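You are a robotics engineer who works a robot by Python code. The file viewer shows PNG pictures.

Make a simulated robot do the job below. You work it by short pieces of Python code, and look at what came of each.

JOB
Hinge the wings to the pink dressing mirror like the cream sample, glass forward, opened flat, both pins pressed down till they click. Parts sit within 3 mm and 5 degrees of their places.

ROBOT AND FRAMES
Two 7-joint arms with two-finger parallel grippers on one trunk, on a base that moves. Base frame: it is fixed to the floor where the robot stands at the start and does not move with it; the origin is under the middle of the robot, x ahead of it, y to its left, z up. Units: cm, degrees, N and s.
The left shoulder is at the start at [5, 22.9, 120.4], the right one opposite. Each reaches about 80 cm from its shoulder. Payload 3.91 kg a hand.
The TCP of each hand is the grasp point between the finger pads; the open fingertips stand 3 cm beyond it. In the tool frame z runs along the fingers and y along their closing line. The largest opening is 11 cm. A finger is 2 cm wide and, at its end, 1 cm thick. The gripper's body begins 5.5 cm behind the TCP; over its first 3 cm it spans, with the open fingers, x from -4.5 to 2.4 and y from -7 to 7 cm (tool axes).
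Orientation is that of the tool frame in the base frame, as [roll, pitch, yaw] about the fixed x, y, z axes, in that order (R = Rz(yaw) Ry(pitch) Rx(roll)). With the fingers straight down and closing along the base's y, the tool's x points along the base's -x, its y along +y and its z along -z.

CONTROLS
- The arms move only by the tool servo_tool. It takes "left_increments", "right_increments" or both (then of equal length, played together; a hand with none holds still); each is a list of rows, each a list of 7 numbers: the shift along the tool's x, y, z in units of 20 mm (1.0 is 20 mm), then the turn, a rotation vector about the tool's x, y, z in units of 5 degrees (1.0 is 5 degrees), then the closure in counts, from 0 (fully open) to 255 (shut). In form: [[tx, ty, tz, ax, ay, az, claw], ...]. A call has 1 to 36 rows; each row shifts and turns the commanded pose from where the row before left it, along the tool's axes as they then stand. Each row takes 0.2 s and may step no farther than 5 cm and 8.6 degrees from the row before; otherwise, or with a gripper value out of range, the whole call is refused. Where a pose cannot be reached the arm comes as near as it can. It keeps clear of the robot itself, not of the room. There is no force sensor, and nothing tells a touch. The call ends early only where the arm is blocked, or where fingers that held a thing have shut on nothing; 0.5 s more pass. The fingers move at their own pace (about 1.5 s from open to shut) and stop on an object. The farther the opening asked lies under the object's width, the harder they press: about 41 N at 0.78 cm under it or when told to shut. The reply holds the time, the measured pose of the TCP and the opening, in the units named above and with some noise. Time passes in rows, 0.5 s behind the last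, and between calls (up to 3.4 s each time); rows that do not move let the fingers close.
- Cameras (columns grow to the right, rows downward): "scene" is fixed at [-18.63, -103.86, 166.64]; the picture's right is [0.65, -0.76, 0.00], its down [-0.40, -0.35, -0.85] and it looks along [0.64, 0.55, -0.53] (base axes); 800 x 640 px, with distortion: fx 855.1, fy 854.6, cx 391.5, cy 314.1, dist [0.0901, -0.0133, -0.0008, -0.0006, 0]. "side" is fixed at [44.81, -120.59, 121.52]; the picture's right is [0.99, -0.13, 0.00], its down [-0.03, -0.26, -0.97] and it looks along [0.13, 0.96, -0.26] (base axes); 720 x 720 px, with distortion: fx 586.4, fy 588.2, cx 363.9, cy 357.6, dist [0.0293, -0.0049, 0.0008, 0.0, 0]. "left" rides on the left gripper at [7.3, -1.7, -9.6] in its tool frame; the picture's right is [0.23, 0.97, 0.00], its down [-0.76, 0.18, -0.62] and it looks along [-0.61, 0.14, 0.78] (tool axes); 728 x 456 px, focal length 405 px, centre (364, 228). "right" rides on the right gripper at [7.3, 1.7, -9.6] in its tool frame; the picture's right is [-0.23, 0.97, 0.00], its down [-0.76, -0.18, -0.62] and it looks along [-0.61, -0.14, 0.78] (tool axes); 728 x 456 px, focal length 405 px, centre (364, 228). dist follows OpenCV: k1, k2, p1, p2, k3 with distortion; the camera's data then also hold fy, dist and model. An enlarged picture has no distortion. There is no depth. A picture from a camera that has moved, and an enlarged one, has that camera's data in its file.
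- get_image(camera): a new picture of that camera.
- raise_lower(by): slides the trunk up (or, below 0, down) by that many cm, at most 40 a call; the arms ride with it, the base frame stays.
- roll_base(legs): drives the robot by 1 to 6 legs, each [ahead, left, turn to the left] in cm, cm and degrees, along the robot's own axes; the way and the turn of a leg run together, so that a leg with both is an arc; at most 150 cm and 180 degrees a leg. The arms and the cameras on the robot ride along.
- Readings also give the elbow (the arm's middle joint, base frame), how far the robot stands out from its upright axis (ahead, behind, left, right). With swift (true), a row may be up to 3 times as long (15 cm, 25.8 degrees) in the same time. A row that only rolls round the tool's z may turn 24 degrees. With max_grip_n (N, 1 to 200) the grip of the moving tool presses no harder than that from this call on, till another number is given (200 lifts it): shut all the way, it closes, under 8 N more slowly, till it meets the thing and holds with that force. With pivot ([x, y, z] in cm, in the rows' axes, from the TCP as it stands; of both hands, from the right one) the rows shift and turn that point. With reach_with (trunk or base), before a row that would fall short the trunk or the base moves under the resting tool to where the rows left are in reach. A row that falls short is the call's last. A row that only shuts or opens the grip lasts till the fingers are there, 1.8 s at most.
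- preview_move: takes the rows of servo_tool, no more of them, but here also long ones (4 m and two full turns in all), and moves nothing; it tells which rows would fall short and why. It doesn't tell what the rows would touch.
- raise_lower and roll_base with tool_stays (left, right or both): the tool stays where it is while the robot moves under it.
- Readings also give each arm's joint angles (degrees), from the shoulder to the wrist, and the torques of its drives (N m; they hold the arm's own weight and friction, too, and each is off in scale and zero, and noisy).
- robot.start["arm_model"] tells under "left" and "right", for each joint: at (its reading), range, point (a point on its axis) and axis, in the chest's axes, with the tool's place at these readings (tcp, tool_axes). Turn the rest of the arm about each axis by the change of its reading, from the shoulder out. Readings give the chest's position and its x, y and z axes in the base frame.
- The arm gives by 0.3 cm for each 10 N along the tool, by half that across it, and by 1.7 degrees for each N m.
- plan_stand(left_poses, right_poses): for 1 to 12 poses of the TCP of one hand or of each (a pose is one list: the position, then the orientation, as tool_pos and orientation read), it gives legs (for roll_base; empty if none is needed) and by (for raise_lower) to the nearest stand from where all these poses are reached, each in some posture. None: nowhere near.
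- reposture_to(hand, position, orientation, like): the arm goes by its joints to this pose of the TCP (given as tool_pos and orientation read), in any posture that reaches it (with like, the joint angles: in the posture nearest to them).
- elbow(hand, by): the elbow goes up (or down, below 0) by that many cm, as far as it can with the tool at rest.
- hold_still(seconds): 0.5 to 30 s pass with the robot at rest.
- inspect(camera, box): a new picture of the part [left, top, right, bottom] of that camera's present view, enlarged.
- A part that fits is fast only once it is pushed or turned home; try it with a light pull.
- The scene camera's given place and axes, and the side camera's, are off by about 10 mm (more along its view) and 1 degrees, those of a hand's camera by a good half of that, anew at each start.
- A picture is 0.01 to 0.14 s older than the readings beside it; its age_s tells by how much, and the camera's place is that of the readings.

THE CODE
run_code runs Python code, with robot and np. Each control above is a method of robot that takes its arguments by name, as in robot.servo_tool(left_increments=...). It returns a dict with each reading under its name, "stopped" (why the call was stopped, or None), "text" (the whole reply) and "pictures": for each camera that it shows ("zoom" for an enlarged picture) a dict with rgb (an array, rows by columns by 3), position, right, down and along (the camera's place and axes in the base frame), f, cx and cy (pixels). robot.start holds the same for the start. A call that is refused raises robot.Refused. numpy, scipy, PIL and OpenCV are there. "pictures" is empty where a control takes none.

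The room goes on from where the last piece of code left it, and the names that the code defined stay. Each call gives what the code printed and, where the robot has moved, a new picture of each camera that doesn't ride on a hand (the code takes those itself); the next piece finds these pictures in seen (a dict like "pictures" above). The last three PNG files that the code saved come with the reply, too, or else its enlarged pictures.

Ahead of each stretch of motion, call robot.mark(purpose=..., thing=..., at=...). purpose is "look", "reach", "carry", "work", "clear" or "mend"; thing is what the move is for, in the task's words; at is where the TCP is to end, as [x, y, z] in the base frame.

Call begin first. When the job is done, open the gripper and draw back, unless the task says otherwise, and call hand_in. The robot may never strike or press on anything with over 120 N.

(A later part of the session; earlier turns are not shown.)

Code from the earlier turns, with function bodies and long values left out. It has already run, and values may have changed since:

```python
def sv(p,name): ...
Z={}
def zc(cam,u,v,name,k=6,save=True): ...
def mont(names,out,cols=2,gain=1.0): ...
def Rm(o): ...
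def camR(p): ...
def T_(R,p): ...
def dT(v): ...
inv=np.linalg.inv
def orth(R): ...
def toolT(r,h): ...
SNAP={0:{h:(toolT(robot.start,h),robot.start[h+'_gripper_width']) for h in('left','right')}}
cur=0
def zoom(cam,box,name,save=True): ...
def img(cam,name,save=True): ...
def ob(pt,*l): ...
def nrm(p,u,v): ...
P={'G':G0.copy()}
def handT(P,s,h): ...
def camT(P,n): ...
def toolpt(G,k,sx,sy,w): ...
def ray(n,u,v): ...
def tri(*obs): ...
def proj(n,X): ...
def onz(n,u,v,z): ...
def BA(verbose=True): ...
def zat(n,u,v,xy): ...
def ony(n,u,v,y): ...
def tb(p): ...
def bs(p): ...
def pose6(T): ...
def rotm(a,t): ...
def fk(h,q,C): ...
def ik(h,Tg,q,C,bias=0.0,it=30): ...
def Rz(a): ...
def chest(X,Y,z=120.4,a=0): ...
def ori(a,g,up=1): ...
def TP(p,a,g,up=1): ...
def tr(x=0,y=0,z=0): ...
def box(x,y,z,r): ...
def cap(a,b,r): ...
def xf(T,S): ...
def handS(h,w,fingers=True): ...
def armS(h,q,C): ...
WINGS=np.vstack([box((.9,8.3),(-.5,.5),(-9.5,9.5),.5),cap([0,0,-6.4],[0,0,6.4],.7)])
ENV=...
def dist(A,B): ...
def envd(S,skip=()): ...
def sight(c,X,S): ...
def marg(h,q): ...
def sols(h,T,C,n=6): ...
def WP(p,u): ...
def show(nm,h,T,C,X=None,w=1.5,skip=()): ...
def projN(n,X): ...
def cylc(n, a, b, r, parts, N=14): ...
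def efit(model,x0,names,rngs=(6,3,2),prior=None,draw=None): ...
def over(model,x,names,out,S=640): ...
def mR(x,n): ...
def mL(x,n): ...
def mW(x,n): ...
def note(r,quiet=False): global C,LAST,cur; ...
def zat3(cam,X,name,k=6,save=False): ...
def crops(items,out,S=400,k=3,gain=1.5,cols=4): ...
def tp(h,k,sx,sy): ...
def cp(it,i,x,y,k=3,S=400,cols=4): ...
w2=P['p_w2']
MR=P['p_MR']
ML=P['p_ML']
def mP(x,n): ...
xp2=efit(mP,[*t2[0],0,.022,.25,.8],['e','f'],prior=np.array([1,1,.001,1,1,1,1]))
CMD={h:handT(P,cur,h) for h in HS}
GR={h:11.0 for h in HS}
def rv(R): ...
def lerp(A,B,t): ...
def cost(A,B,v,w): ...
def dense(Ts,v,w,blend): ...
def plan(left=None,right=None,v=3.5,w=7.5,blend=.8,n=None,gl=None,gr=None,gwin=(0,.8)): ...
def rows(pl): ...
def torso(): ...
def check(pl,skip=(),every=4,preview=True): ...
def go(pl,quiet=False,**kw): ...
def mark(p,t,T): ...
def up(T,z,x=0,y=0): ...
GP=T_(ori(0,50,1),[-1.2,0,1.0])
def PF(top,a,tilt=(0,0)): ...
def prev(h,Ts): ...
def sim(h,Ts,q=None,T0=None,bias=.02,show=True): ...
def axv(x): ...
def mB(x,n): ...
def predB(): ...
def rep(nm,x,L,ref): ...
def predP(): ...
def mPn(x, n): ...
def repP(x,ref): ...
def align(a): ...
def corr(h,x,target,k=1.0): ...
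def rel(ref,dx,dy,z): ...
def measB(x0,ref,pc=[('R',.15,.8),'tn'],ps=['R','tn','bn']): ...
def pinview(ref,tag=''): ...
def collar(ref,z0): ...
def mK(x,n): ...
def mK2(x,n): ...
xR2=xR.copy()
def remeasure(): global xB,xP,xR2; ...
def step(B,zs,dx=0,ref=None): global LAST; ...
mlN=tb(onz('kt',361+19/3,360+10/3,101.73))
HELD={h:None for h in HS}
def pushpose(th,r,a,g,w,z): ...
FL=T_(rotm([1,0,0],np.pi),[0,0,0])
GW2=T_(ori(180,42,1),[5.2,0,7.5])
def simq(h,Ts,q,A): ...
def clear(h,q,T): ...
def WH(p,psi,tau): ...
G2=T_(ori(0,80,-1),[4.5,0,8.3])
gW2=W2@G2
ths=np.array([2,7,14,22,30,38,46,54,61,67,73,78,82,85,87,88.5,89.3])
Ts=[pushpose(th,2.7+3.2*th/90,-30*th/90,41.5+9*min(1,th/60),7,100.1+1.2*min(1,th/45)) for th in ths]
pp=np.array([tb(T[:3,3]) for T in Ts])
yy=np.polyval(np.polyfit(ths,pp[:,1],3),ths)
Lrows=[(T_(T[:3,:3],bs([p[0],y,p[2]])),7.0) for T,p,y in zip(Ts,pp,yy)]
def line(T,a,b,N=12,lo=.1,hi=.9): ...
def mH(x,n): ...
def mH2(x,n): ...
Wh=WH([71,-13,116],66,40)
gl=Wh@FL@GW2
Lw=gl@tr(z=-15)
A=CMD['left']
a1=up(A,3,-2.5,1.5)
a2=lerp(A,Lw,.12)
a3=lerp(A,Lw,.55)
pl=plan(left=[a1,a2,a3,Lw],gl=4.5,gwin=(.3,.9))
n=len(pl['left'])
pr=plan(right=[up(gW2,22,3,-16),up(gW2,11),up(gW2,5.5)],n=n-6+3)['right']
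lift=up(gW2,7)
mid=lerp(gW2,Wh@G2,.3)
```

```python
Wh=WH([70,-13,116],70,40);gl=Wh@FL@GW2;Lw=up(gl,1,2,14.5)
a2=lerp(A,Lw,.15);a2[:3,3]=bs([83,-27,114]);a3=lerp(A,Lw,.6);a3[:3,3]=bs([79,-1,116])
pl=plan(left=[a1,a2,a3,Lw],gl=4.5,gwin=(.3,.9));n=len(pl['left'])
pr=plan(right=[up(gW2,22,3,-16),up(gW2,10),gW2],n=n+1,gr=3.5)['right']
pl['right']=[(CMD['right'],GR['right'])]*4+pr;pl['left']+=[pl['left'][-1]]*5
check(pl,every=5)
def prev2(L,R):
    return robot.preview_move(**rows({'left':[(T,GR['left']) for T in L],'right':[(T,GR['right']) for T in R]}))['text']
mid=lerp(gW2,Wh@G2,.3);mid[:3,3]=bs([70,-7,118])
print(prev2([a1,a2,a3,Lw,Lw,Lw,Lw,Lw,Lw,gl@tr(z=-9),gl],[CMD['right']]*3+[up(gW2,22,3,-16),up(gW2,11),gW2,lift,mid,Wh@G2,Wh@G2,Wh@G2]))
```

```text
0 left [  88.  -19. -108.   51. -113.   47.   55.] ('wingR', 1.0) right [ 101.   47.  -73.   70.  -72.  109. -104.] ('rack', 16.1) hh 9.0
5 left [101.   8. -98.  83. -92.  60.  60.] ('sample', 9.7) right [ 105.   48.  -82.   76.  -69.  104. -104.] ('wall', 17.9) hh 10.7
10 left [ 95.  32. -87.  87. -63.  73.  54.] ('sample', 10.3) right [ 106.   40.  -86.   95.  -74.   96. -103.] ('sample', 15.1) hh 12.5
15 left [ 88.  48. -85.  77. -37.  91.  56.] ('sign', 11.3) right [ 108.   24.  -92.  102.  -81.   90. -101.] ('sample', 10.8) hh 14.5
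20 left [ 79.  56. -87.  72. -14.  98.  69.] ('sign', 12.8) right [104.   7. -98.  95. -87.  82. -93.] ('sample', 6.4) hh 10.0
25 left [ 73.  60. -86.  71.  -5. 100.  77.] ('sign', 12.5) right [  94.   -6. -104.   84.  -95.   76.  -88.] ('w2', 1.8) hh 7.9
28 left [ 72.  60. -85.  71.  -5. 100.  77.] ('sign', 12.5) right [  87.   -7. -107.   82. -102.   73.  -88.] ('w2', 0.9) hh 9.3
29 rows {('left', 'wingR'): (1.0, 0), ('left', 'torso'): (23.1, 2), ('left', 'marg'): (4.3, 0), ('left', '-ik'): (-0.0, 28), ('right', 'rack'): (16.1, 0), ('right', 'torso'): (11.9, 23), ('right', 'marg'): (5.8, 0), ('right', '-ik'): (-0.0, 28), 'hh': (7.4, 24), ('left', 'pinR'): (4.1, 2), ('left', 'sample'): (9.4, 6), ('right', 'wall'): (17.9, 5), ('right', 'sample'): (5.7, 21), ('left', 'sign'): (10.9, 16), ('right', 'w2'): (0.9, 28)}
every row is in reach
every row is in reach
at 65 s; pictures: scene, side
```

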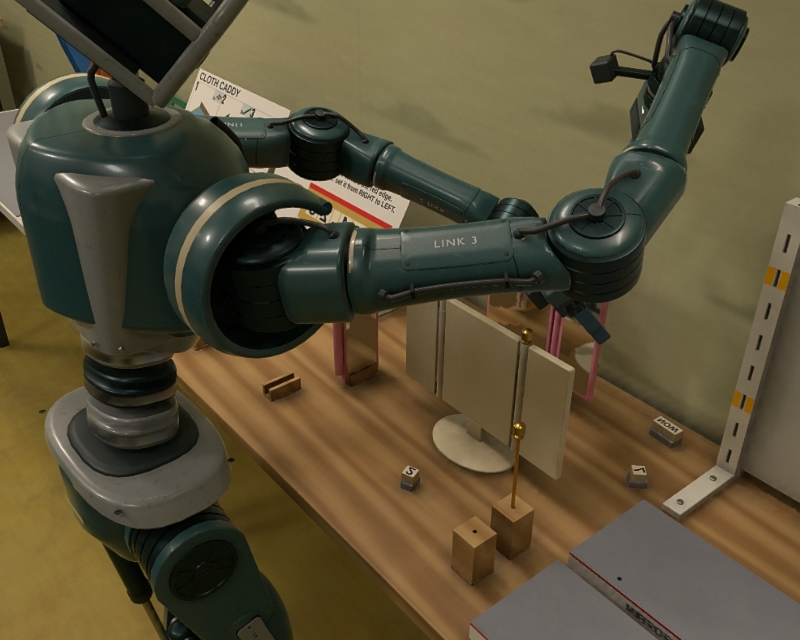

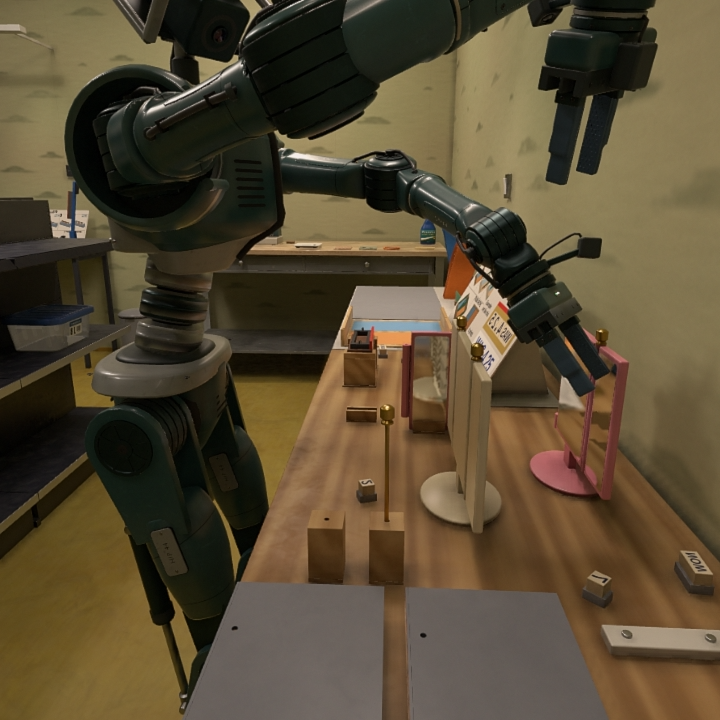

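```python
mark('reach','second wing',gW2)
go(pl)
img('left','lB',False);img('right','rB',False);mont(['lB','rB'],'m')
zat3('side',w2+[3,0,-2],'z1',k=4);zat3('side',MR-[0,3,8],'z2',k=3.5);mont(['z1','z2'],'m2')
zat3('right',w2,'z3',k=2);print(proj('z3',w2));sv(Z['z3'],'z3.png')
```

```text
t 70.8 chest [ 31.82 -18.05 125.87] [28.27, -23.67, -9.9]
left [ 75.1    9.83 114.66] a,g [-110.2   -1.8] w 4.58 q [71.5, 60.5, -83.7, 71.7, -5.8, 99.8, 77.8] elb [ 52.  31. 121.] tq [11.31, 2.7, 6.47, 1.16, 0.96, 0.37, 0.13]
right [72.51 -5.98 96.19] a,g [ 1.4 80.1] w 3.62 q [81.0, -5.7, -100.1, 82.0, -107.8, 79.5, -89.7] elb [ 68. -35. 121.] tq [13.83, -0.27, 6.23, 1.44, -0.3, 0.02, 0.1]
["left joints allow a turn about the tool's z of: [280.0, -100.0]", "right joints allow a turn about the tool's z of: [290.0, -80.0]"]
left err [0.08 0.06 0.06] [ 0.15 -0.18 -0.2 ]
right err [-0.09  0.03  0.03] [-0.   0.1 -0.1]
[363.96954577 209.13771504]
at 71 s; pictures: scene, side, m.png, m2.png, z3.png
```

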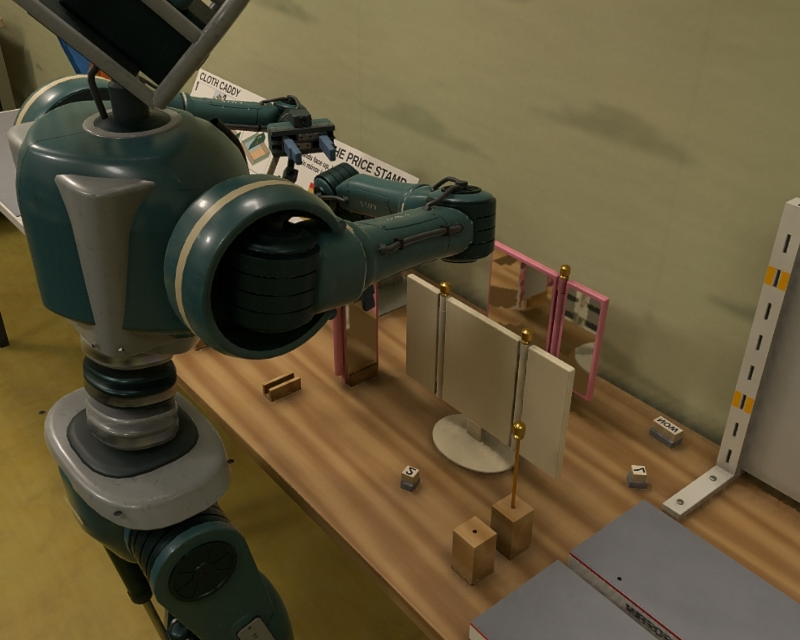

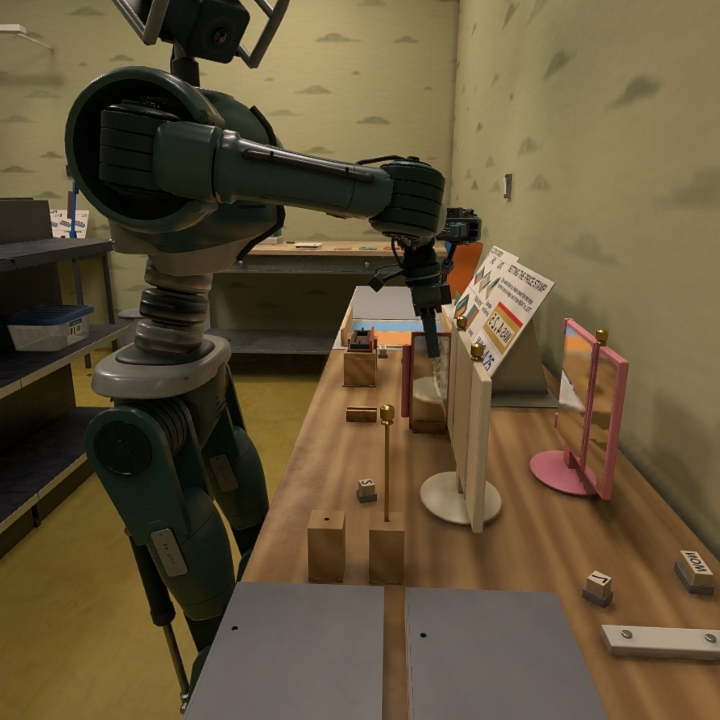

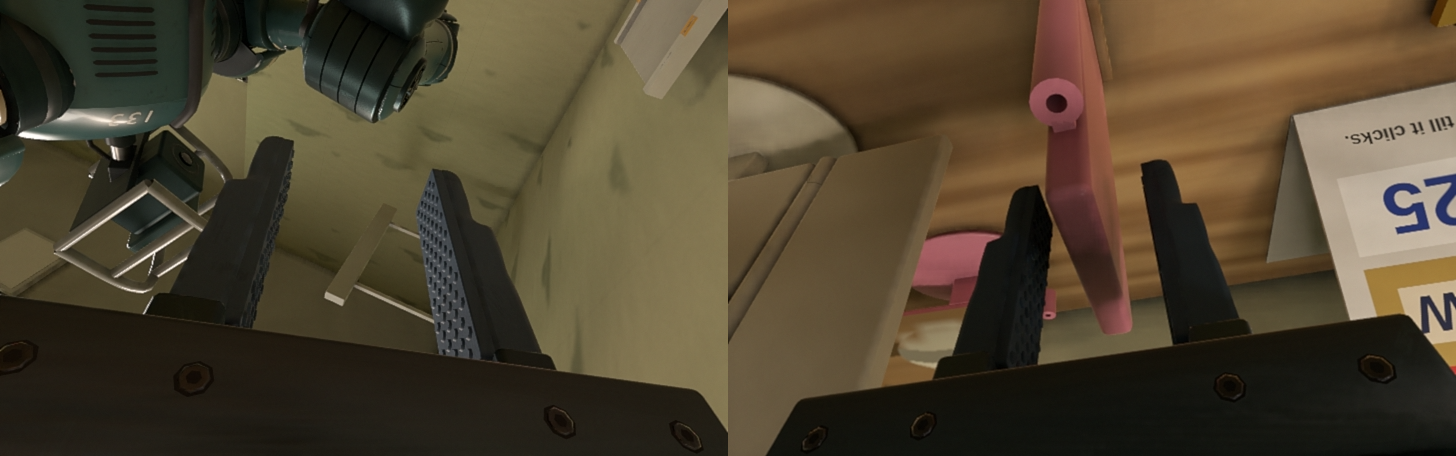

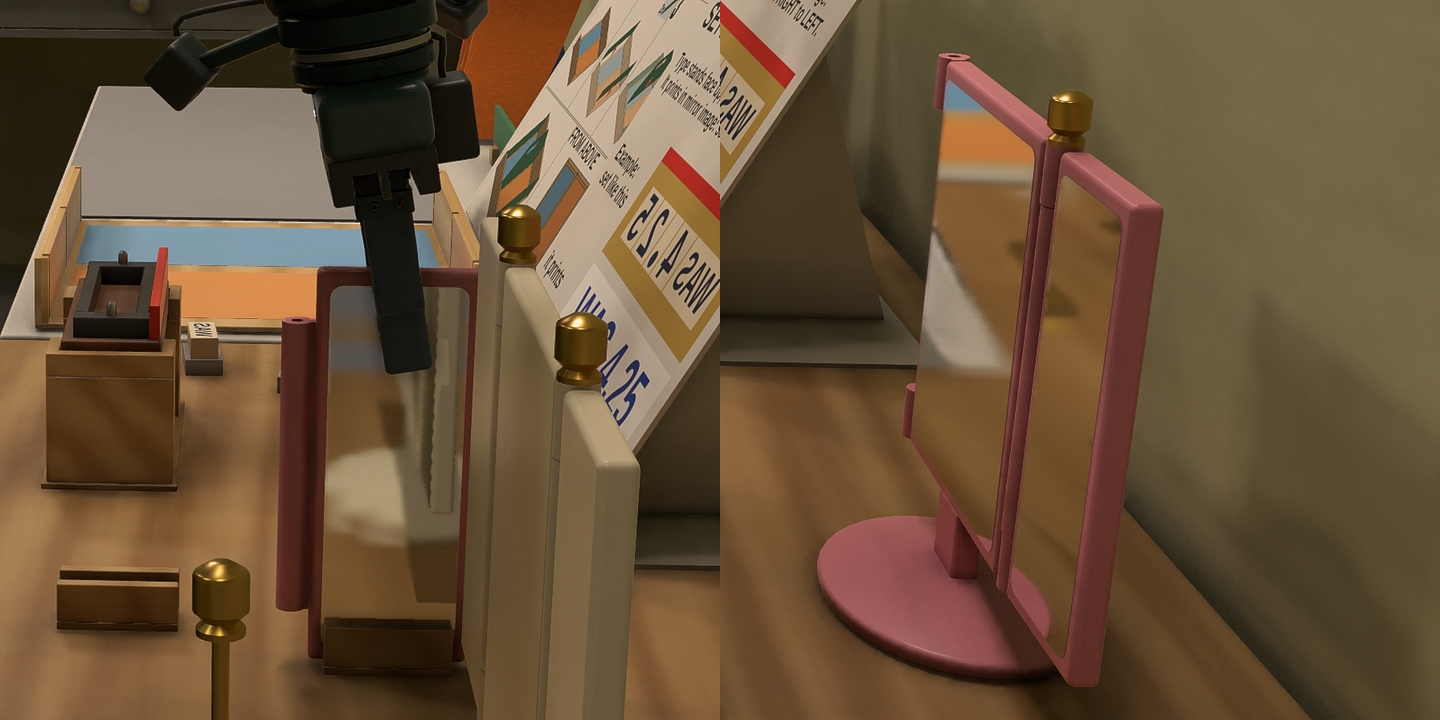

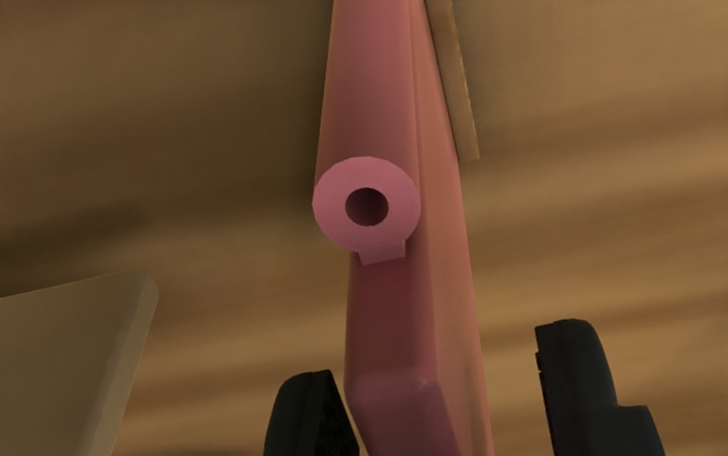

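```python
go({'right':[(CMD['right'],0.)]})
HELD['right']=(inv(G2),WINGS);ENV.pop('w2')
mid=lerp(gW2,Wh@G2,.25);mid[:3,3]=bs([69.5,-8,117])
pl=plan(right=[lift,mid,Wh@G2],blend=.6);n=len(pl['right'])
pl['left']=[(CMD['left'],GR['left'])]*(n-5)+plan(left=[gl@tr(z=-9.5)],n=5)['left']
check(pl,every=3)
```

```text
t 71.5 chest [ 31.82 -18.06 125.87] [28.27, -23.67, -9.9]
left [ 75.09   9.82 114.66] a,g [-110.2   -1.7] w 4.58 q [71.5, 60.5, -83.7, 71.7, -5.8, 99.8, 77.8] elb [ 52.  31. 121.] tq [11.45, 3.22, 6.41, 1.15, 0.89, 0.27, 0.17]
right [72.5  -5.98 96.18] a,g [ 2.  80.1] w 1.15 q [81.0, -5.7, -100.2, 82.0, -107.8, 79.5, -89.7] elb [ 68. -35. 121.] tq [14.12, -0.41, 6.46, 0.99, -0.26, 0.08, 0.04]
["right joints allow a turn about the tool's z of: [290.0, -80.0]"]
left err [0.08 0.04 0.06] [ 0.25 -0.2  -0.2 ]
right err [-0.1   0.02  0.02] [ 0.1   0.1  -0.08]
0 left [ 71.  60. -83.  72.  -6. 100.  78.] ('sign', 12.5) right [  83.   -5. -100.   83. -106.   80.  -89.] ('sample', 5.0) hh 9.3
3 left [ 70.  60. -82.  72.  -6. 100.  78.] ('sign', 12.5) right [ 94.  -2. -95.  92. -99.  83. -90.] ('sample', 8.5) hh 8.4
6 left [ 70.  60. -81.  72.  -7. 100.  78.] ('sign', 12.5) right [105.   5. -88. 104. -93.  82. -97.] ('sample', 9.5) hh 12.3
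9 left [ 69.  60. -81.  72.  -7. 100.  79.] ('sign', 12.5) right [ 106.   17.  -85.  115.  -97.   73. -112.] ('sample', 9.3) hh 11.4
12 left [ 68.  58. -80.  73.  -8.  97.  79.] ('sign', 11.9) right [ 104.   29.  -81.  123.  -97.   62. -134.] ('sample', 9.9) hh 6.8
15 left [ 67.  55. -79.  74.  -9.  92.  79.] ('sign', 10.8) right [ 102.   38.  -78.  124.  -90.   53. -155.] ('sample', 11.5) hh 3.8
16 rows {('left', 'sign'): (10.8, 15), ('left', 'torso'): (25.4, 15), ('left', 'marg'): (15.3, 9), ('left', '-ik'): (-0.0, 15), ('right', 'sample'): (5.0, 0), ('right', 'torso'): (6.9, 8), ('right', 'marg'): (16.9, 15), ('right', '-ik'): (-0.0, 15), 'hh': (3.8, 15)}
every row is in reach
at 72 s; pictures: scene, side
```

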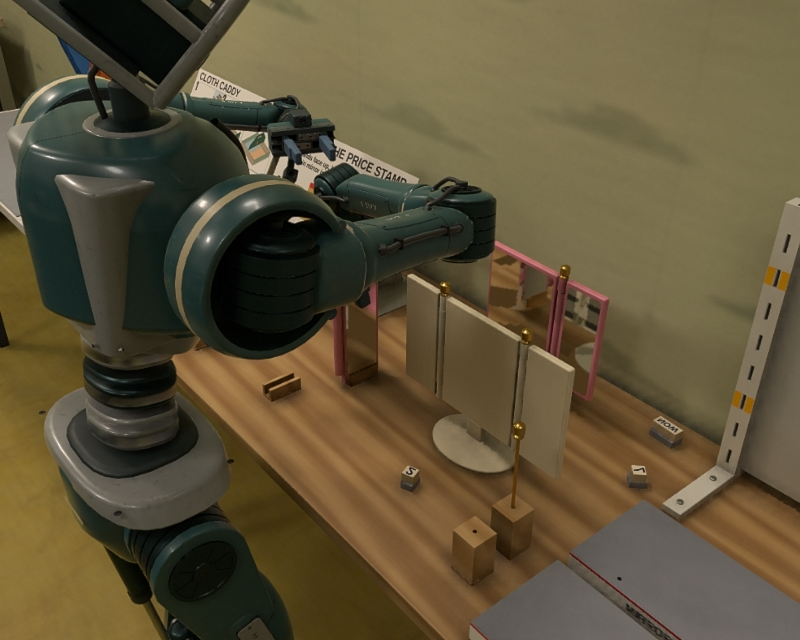

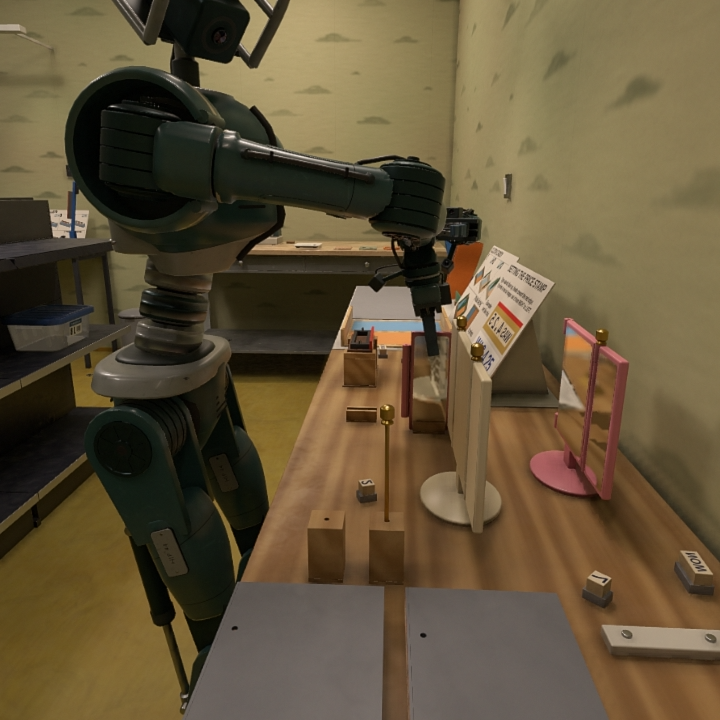

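```python
mark('carry','second wing to the left hand, to turn it over',Wh@G2)
go(pl)
img('left','lB',False);img('right','rB',False)
def wingedges(W):
    c=[]
    for y in(-.6,.6):
        c+=[line(W,[.95,y,-9.5],[8.3,y,-9.5],lo=0,hi=1),line(W,[8.3,y,-9.5],[8.3,y,9.5],lo=0,hi=1),line(W,[.95,y,-9.5],[.95,y,9.5],lo=0,hi=1)]
    t=np.linspace(0,6.28,16);c.append(np.c_[.7*np.cos(t),.7*np.sin(t),-7+0*t]@W[:3,:3].T+W[:3,3]);return c
Wn=SNAP[cur]['right'][0]@inv(G2)
zat3('side',Wn[:3,3],'z1',k=3.5)
over(lambda x,n:wingedges(Wn),None,['lB','z1'],'o1')
zat3('side',ML,'kt');zat3('scene',ML,'kc');zat3('side',P['p_MLl'],'kl');mont(['kt','kc'],'m')
```

```text
t 75.2 chest [ 31.83 -18.05 125.87] [28.28, -23.67, -9.9]
left [ 76.19   4.13 113.25] a,g [-110.2   -1.8] w 4.58 q [70.2, 55.4, -83.4, 74.5, -6.8, 92.0, 77.6] elb [ 55.  30. 119.] tq [11.69, 3.63, 6.34, 1.63, 0.97, 0.24, 0.19]
right [ 69.44 -14.73 125.35] a,g [69.8 39.9] w 1.15 q [92.1, 34.8, -67.3, 124.0, -94.5, 62.3, -155.2] elb [ 64. -56. 128.] tq [12.32, 0.3, 6.51, -0.93, -0.56, -0.62, 0.06]
["left joints allow a turn about the tool's z of: [280.0, -120.0]", "right joints allow a turn about the tool's z of: [330.0, -10.0]"]
left err [-0.07 -0.06 -0.02] [ 0.15 -0.18 -0.2 ]
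right err [0.08 0.04 0.1 ] [ 0.09 -0.03 -0.2 ]
at 75 s; pictures: scene, side, o1.png, m.png
```

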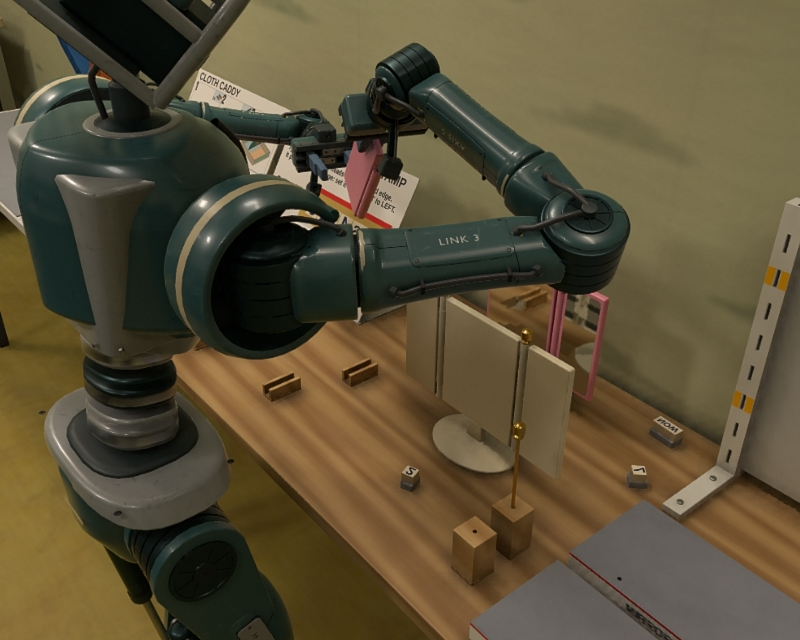

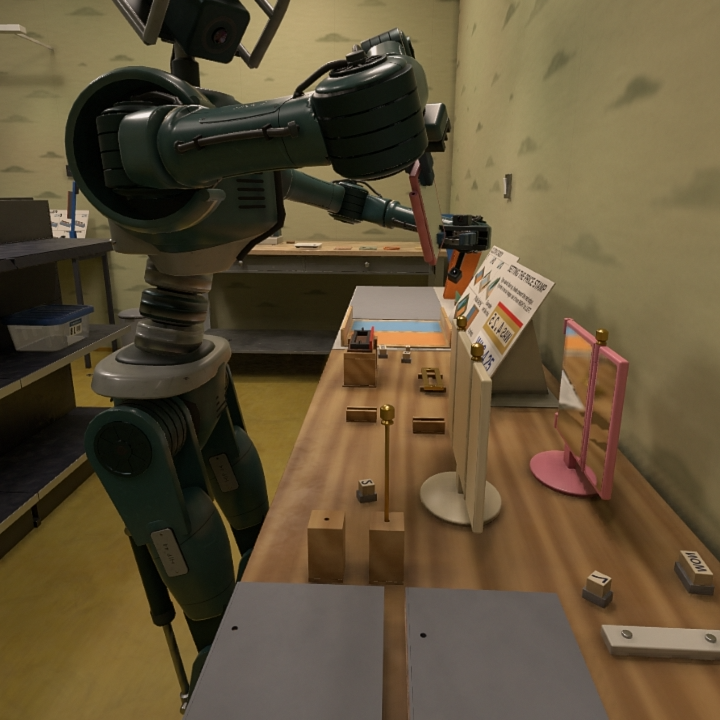

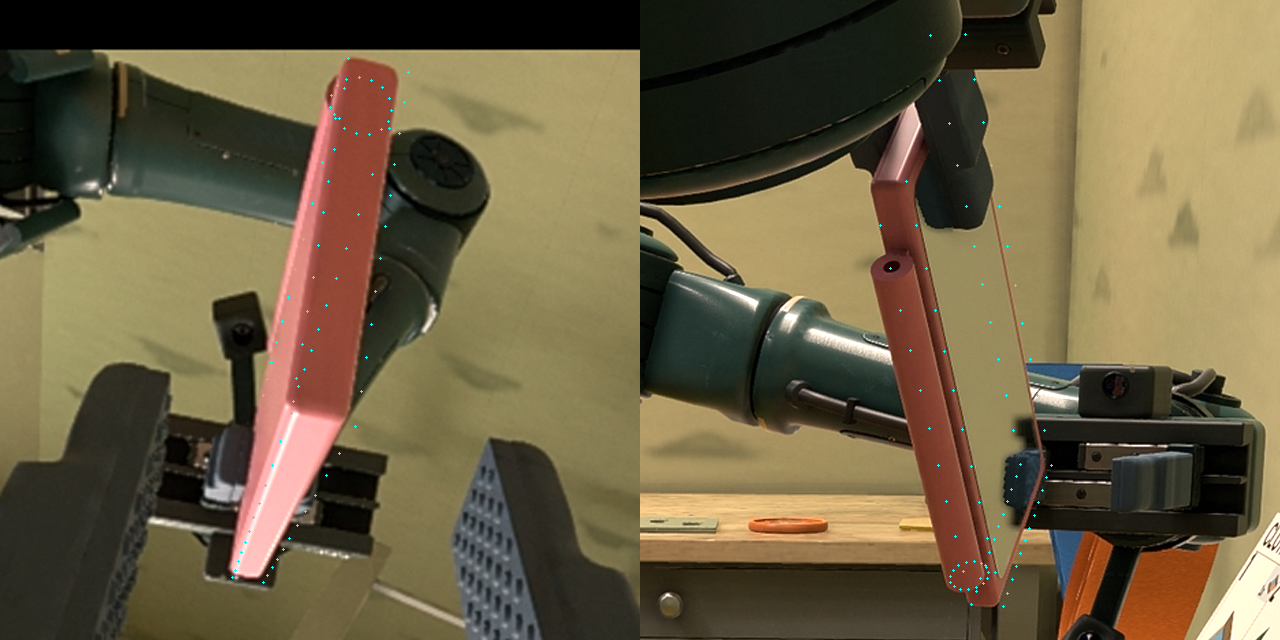

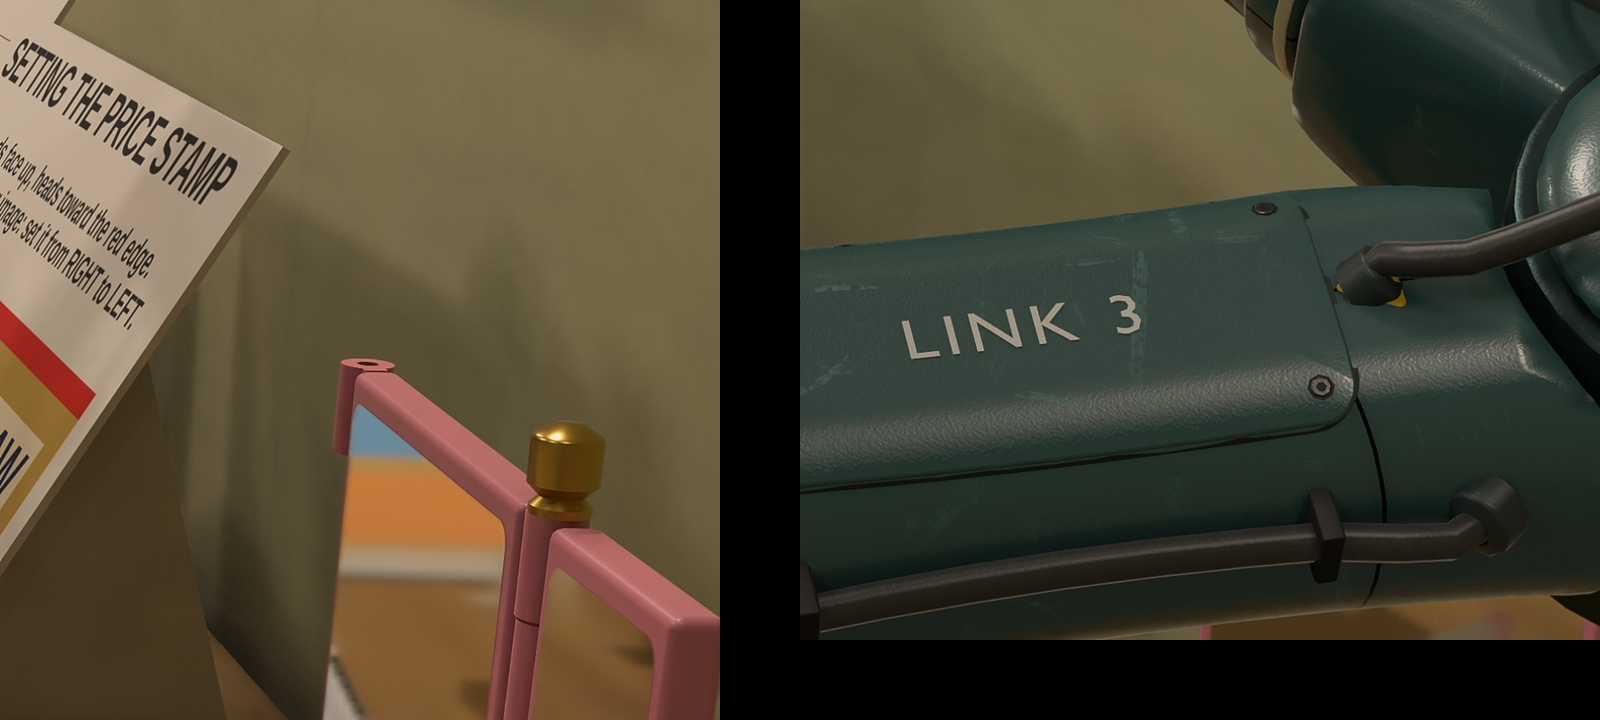

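```python
gl2=Wn@FL@GW2@tr(y=-.13)
mark('reach','second wing, hand-over',gl2)
pl=plan(left=[gl2],v=2.5,gl=3.2);pl['left'].append((gl2,0.))
print(robot.preview_move(**rows(pl))['text'])
go(pl)
img('left','lB')
```

```text
every row is in reach
t 77.5 chest [ 31.8  -18.13 125.9 ] [28.27, -23.67, -9.9]
left [ 73.03  -4.65 113.74] a,g [-110.1   -2.3] w 1.15 q [69.6, 54.3, -84.7, 90.8, -6.7, 74.5, 77.9] elb [ 55.  29. 119.] tq [11.58, 2.8, 6.61, 2.52, 0.91, 0.44, 0.12]
right [ 69.41 -14.69 125.31] a,g [70.  39.9] w 1.15 q [91.9, 34.7, -67.5, 124.1, -94.7, 62.1, -155.0] elb [ 64. -57. 128.] tq [12.46, 0.73, 6.68, -1.53, -0.67, -0.54, -0.02]
["left joints allow a turn about the tool's z of: [290.0, -120.0]"]
left err [ 0.02 -0.02  0.02] [-0.35  0.21  0.1 ]
right err [0.05 0.09 0.06] [ 0.16  0.15 -0.17]
at 78 s; pictures: scene, side, lB.png
```

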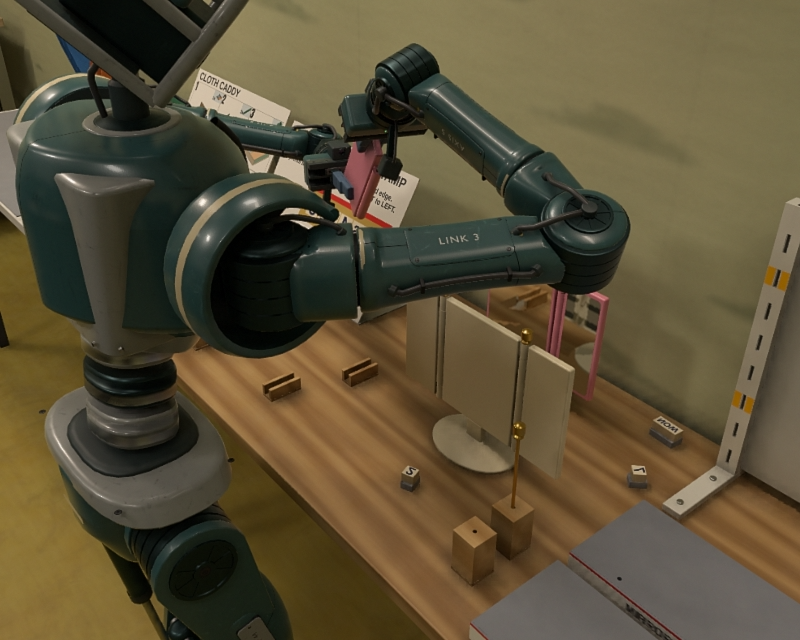

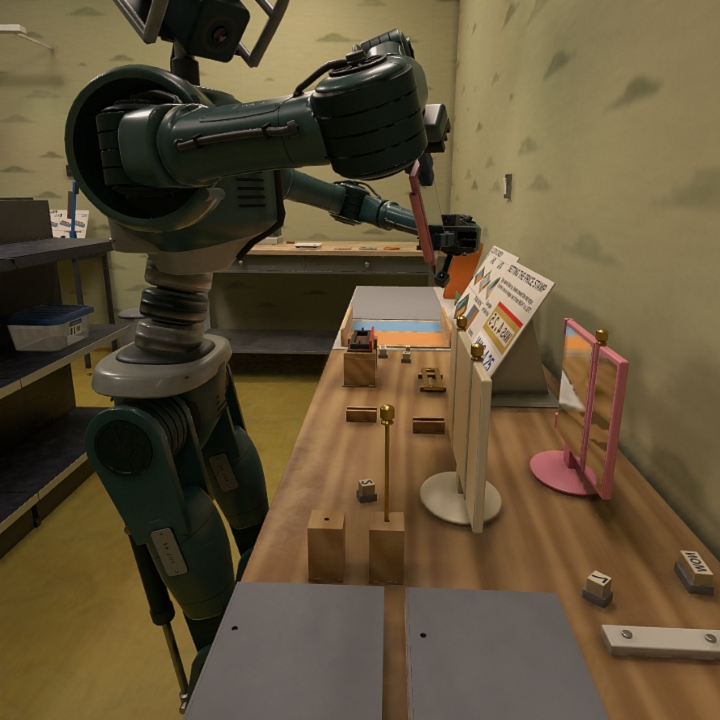

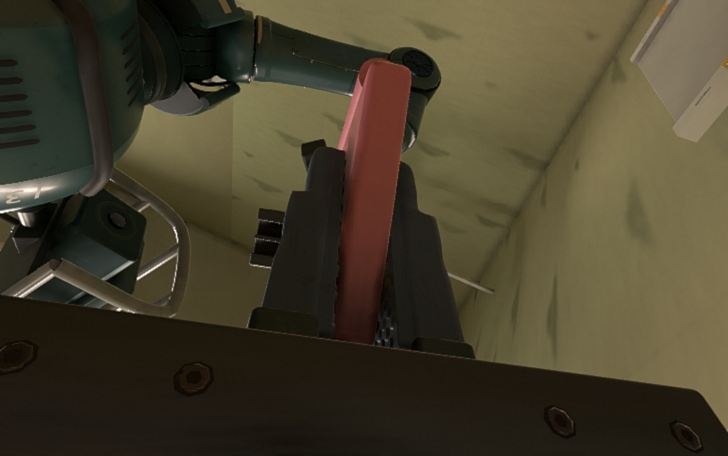

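```python
HELD={'left':(inv(GW2),WINGS),'right':None}
def mL1(x,n):return cylc(n,[x[0],x[1],99.27],[x[0],x[1],101.734],.7,['L','tf'])
xL2=efit(mL1,bs([94.46,-14.2,0])[:2],['kt'],prior=np.array([1,.02]));mlN=tb(np.r_[xL2,101.73]);print(mlN)
UL=89.4
finL=WP([mlN[0],mlN[1],92.25],UL)@GW2;preL=up(finL,0,-2.0,1.6)
def rz(a):return T_(Rz(a),[0,0,0])
def turn(A,B,f,roll):
    # swing toward B with an explicit positive roll about the tool's z
    return lerp(A,B@rz(-roll),f)@rz(roll*f)
A=CMD['left'];hi=up(preL,14,-4,2)
l1=turn(A,hi,.08,180);l1[:3,3]=bs([76,-1,116])
l2=turn(A,hi,.4,180);l2[:3,3]=bs([82,0,120])
l3=turn(A,hi,.75,180);l3[:3,3]=bs([86,-2,118])
l4=turn(A,hi,.95,180);l4[:3,3]=bs([88,-5,111])
Lp=[l1,l2,l3,l4,up(preL,4,-1,.5),preL]
gP2=up(PF(np.r_[55.35,-61.05,xp2[2]],75,xp2[3:5])@GP,.05)
B=CMD['right'];b0=B@tr(z=-6.5);pre2=up(gP2,7)
b1=turn(b0,pre2,.35,180);b1[:3,3]=bs([70,-33,125]);b2=turn(b0,pre2,.75,180);b2[:3,3]=bs([68,-47,115])
Rp=[b0,b1,b2,pre2,gP2]
GR['right']=4.5
pl=plan(right=Rp,gr=3.4,n=36,w=8);pl['left']=[(A,0.)]*3+plan(left=Lp,n=33,w=8)['left']
print({h:(np.linalg.norm(np.array(v)[:,:3],axis=1).max()*2,np.linalg.norm(np.array(v)[:,3:6],axis=1).max()*5) for h,v in rows(pl).items()})
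check(pl,every=3)
GR['right']=0.
```

```text
n 25 med 0.03 x [ 90.249 -31.205]
[ 94.42434473 -14.23608162 101.73      ]
{'right_increments': (np.float64(2.567560704825658), np.float64(5.871340997377169)), 'left_increments': (np.float64(2.7372245944030142), np.float64(6.256905683222763))}
0 left [ 69.  54. -84.  91.  -7.  75.  78.] ('sample', 11.7) right [  93.   36.  -67.  125.  -93.   62. -156.] ('sample', 21.3) hh 1.6
3 left [ 69.  54. -83.  90.  -8.  76.  77.] ('sample', 12.0) right [  95.   46.  -61.  127.  -81.   65. -155.] ('sample', 22.8) hh 3.2
6 left [ 72.  54. -78.  82. -13.  81.  67.] ('sign', 13.1) right [  94.   54.  -62.  128.  -76.   65. -146.] ('sample', 20.8) hh 7.2
9 left [ 74.  51. -74.  78. -19.  83.  54.] ('sign', 10.7) right [  92.   62.  -62.  128.  -71.   65. -138.] ('sample', 19.8) hh 11.5
12 left [ 76.  50. -71.  75. -24.  84.  40.] ('sign', 10.2) right [  90.   68.  -63.  126.  -66.   66. -130.] ('sample', 19.2) hh 16.0
15 left [ 77.  48. -69.  73. -30.  84.  26.] ('sign', 12.0) right [  87.   76.  -64.  127.  -63.   65. -121.] ('sample', 16.2) hh 20.2
18 left [ 78.  45. -69.  70. -36.  85.   9.] ('wall', 10.5) right [  84.   83.  -66.  127.  -60.   65. -112.] ('sample', 13.8) hh 25.0
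21 left [ 79.  43. -68.  69. -41.  84.  -7.] ('sample', 8.8) right [  80.   89.  -68.  125.  -58.   65. -104.] ('sample', 12.6) hh 29.6
24 left [ 79.  42. -68.  70. -47.  81. -23.] ('sample', 6.4) right [ 77.  94. -70. 123. -55.  65. -96.] ('sample', 11.7) hh 34.4
27 left [ 78.  40. -68.  70. -53.  78. -40.] ('sample', 7.4) right [ 73.  97. -73. 123. -55.  62. -86.] ('p2', 9.9) hh 34.8
30 left [ 75.  36. -70.  68. -60.  74. -58.] ('mirror', 5.9) right [ 68. 100. -75. 122. -55.  59. -75.] ('p2', 7.0) hh 34.8
33 left [ 71.  27. -71.  53. -63.  72. -76.] ('mirror', 1.7) right [ 62.  99. -81. 120. -56.  52. -72.] ('p2', 2.0) hh 34.8
35 left [ 70.  23. -72.  46. -63.  71. -81.] ('mirror', 0.8) right [ 58.  97. -83. 118. -57.  47. -75.] ('p2', 0.8) hh 34.8
36 rows {('left', 'sample'): (6.1, 25), ('left', 'torso'): (16.8, 11), ('left', 'marg'): (29.9, 18), ('left', '-ik'): (-0.0, 35), ('right', 'sample'): (10.8, 26), ('right', 'torso'): (10.0, 5), ('right', 'marg'): (14.1, 2), ('right', '-ik'): (-0.0, 35), 'hh': (1.5, 1), ('left', 'sign'): (10.0, 11), ('left', 'wall'): (10.0, 20), ('right', 'p2'): (0.8, 35), ('left', 'mirror'): (0.8, 35)}
every row is in reach
at 78 s; pictures: scene, side
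```

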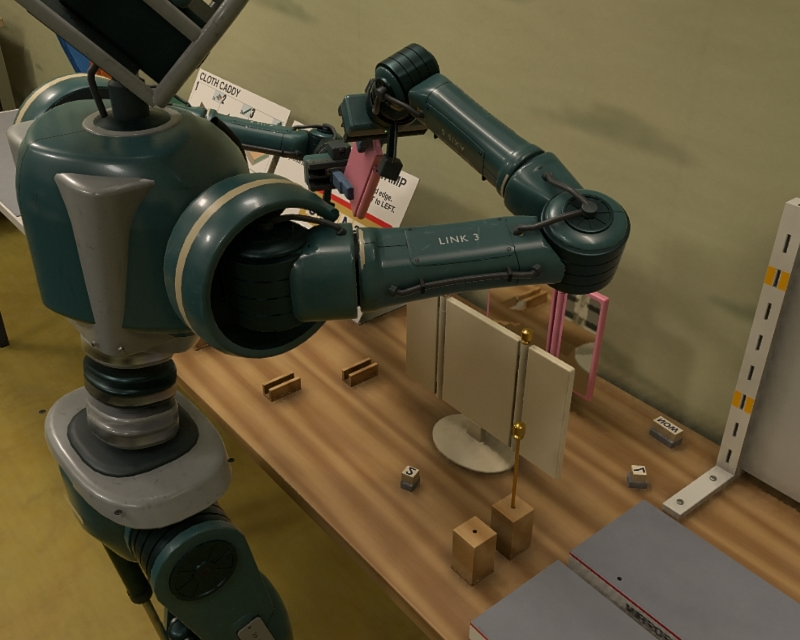

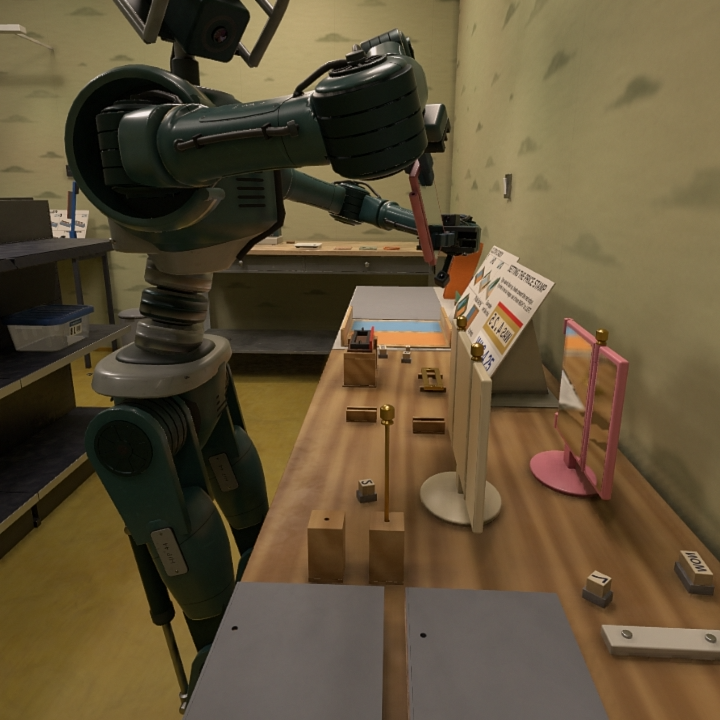

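```python
preL=up(finL,0,-2.3,1.7);Lp[-2:]=[up(preL,4,-1,.5),preL]
mark('clear','second wing, hand-over',b0)
go({'right':[(B,4.5)]},quiet=True)
pl=plan(right=Rp,gr=3.8,n=33,w=8);pl['left']=[(A,0.)]*3+plan(left=Lp,n=30,w=8)['left']
print(robot.preview_move(**rows({'left':pl['left']+[(finL,0.)],'right':pl['right']+[pl['right'][-1]]}))['text'])
mark('carry','second wing, turned over, to the left hinge',preL)
go(pl)
img('left','lB',False);img('right','rB',False);mont(['lB','rB'],'m')
zat3('side',ML-[0,0,8.5],'bs',k=5.5);zat3('scene',ML-[0,0,3],'bc');mont(['bs','bc'],'m2',gain=1.3)
zat3('side',xp2[:3],'z1',save=True)
```

```text
["right joints allow a turn about the tool's z of: [330.0, -10.0]"]
left err [-0.01 -0.02  0.05] [ 0.02  0.05 -0.2 ]
right err [0.06 0.09 0.06] [ 0.16  0.15 -0.17]
every row is in reach
t 85.6 chest [ 31.8  -18.13 125.87] [28.27, -23.67, -9.9]
left [91.97 -7.29 99.83] a,g [-90.8  41.9] w 1.14 q [67.9, 23.3, -67.9, 47.9, -66.2, 72.4, -79.3] elb [ 64.  16. 116.] tq [17.3, 1.32, 5.45, 3.59, 0.8, -0.12, 0.17]
right [ 64.95 -51.14 100.24] a,g [74.7 50.8] w 3.85 q [59.3, 97.4, -84.0, 118.5, -57.3, 47.6, -74.8] elb [ 36. -72. 127.] tq [4.84, 4.28, 6.08, 1.66, 0.32, -0.05, 0.11]
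["left joints allow a turn about the tool's z of: [90.0, -260.0]", "right joints allow a turn about the tool's z of: [250.0, -100.0]"]
left err [-0.21  0.04  0.08] [-0.1   0.27  0.  ]
right err [-0.28 -0.05  0.04] [-0.21  0.27  0.04]
at 86 s; pictures: scene, side, m.png, m2.png, z1.png
```

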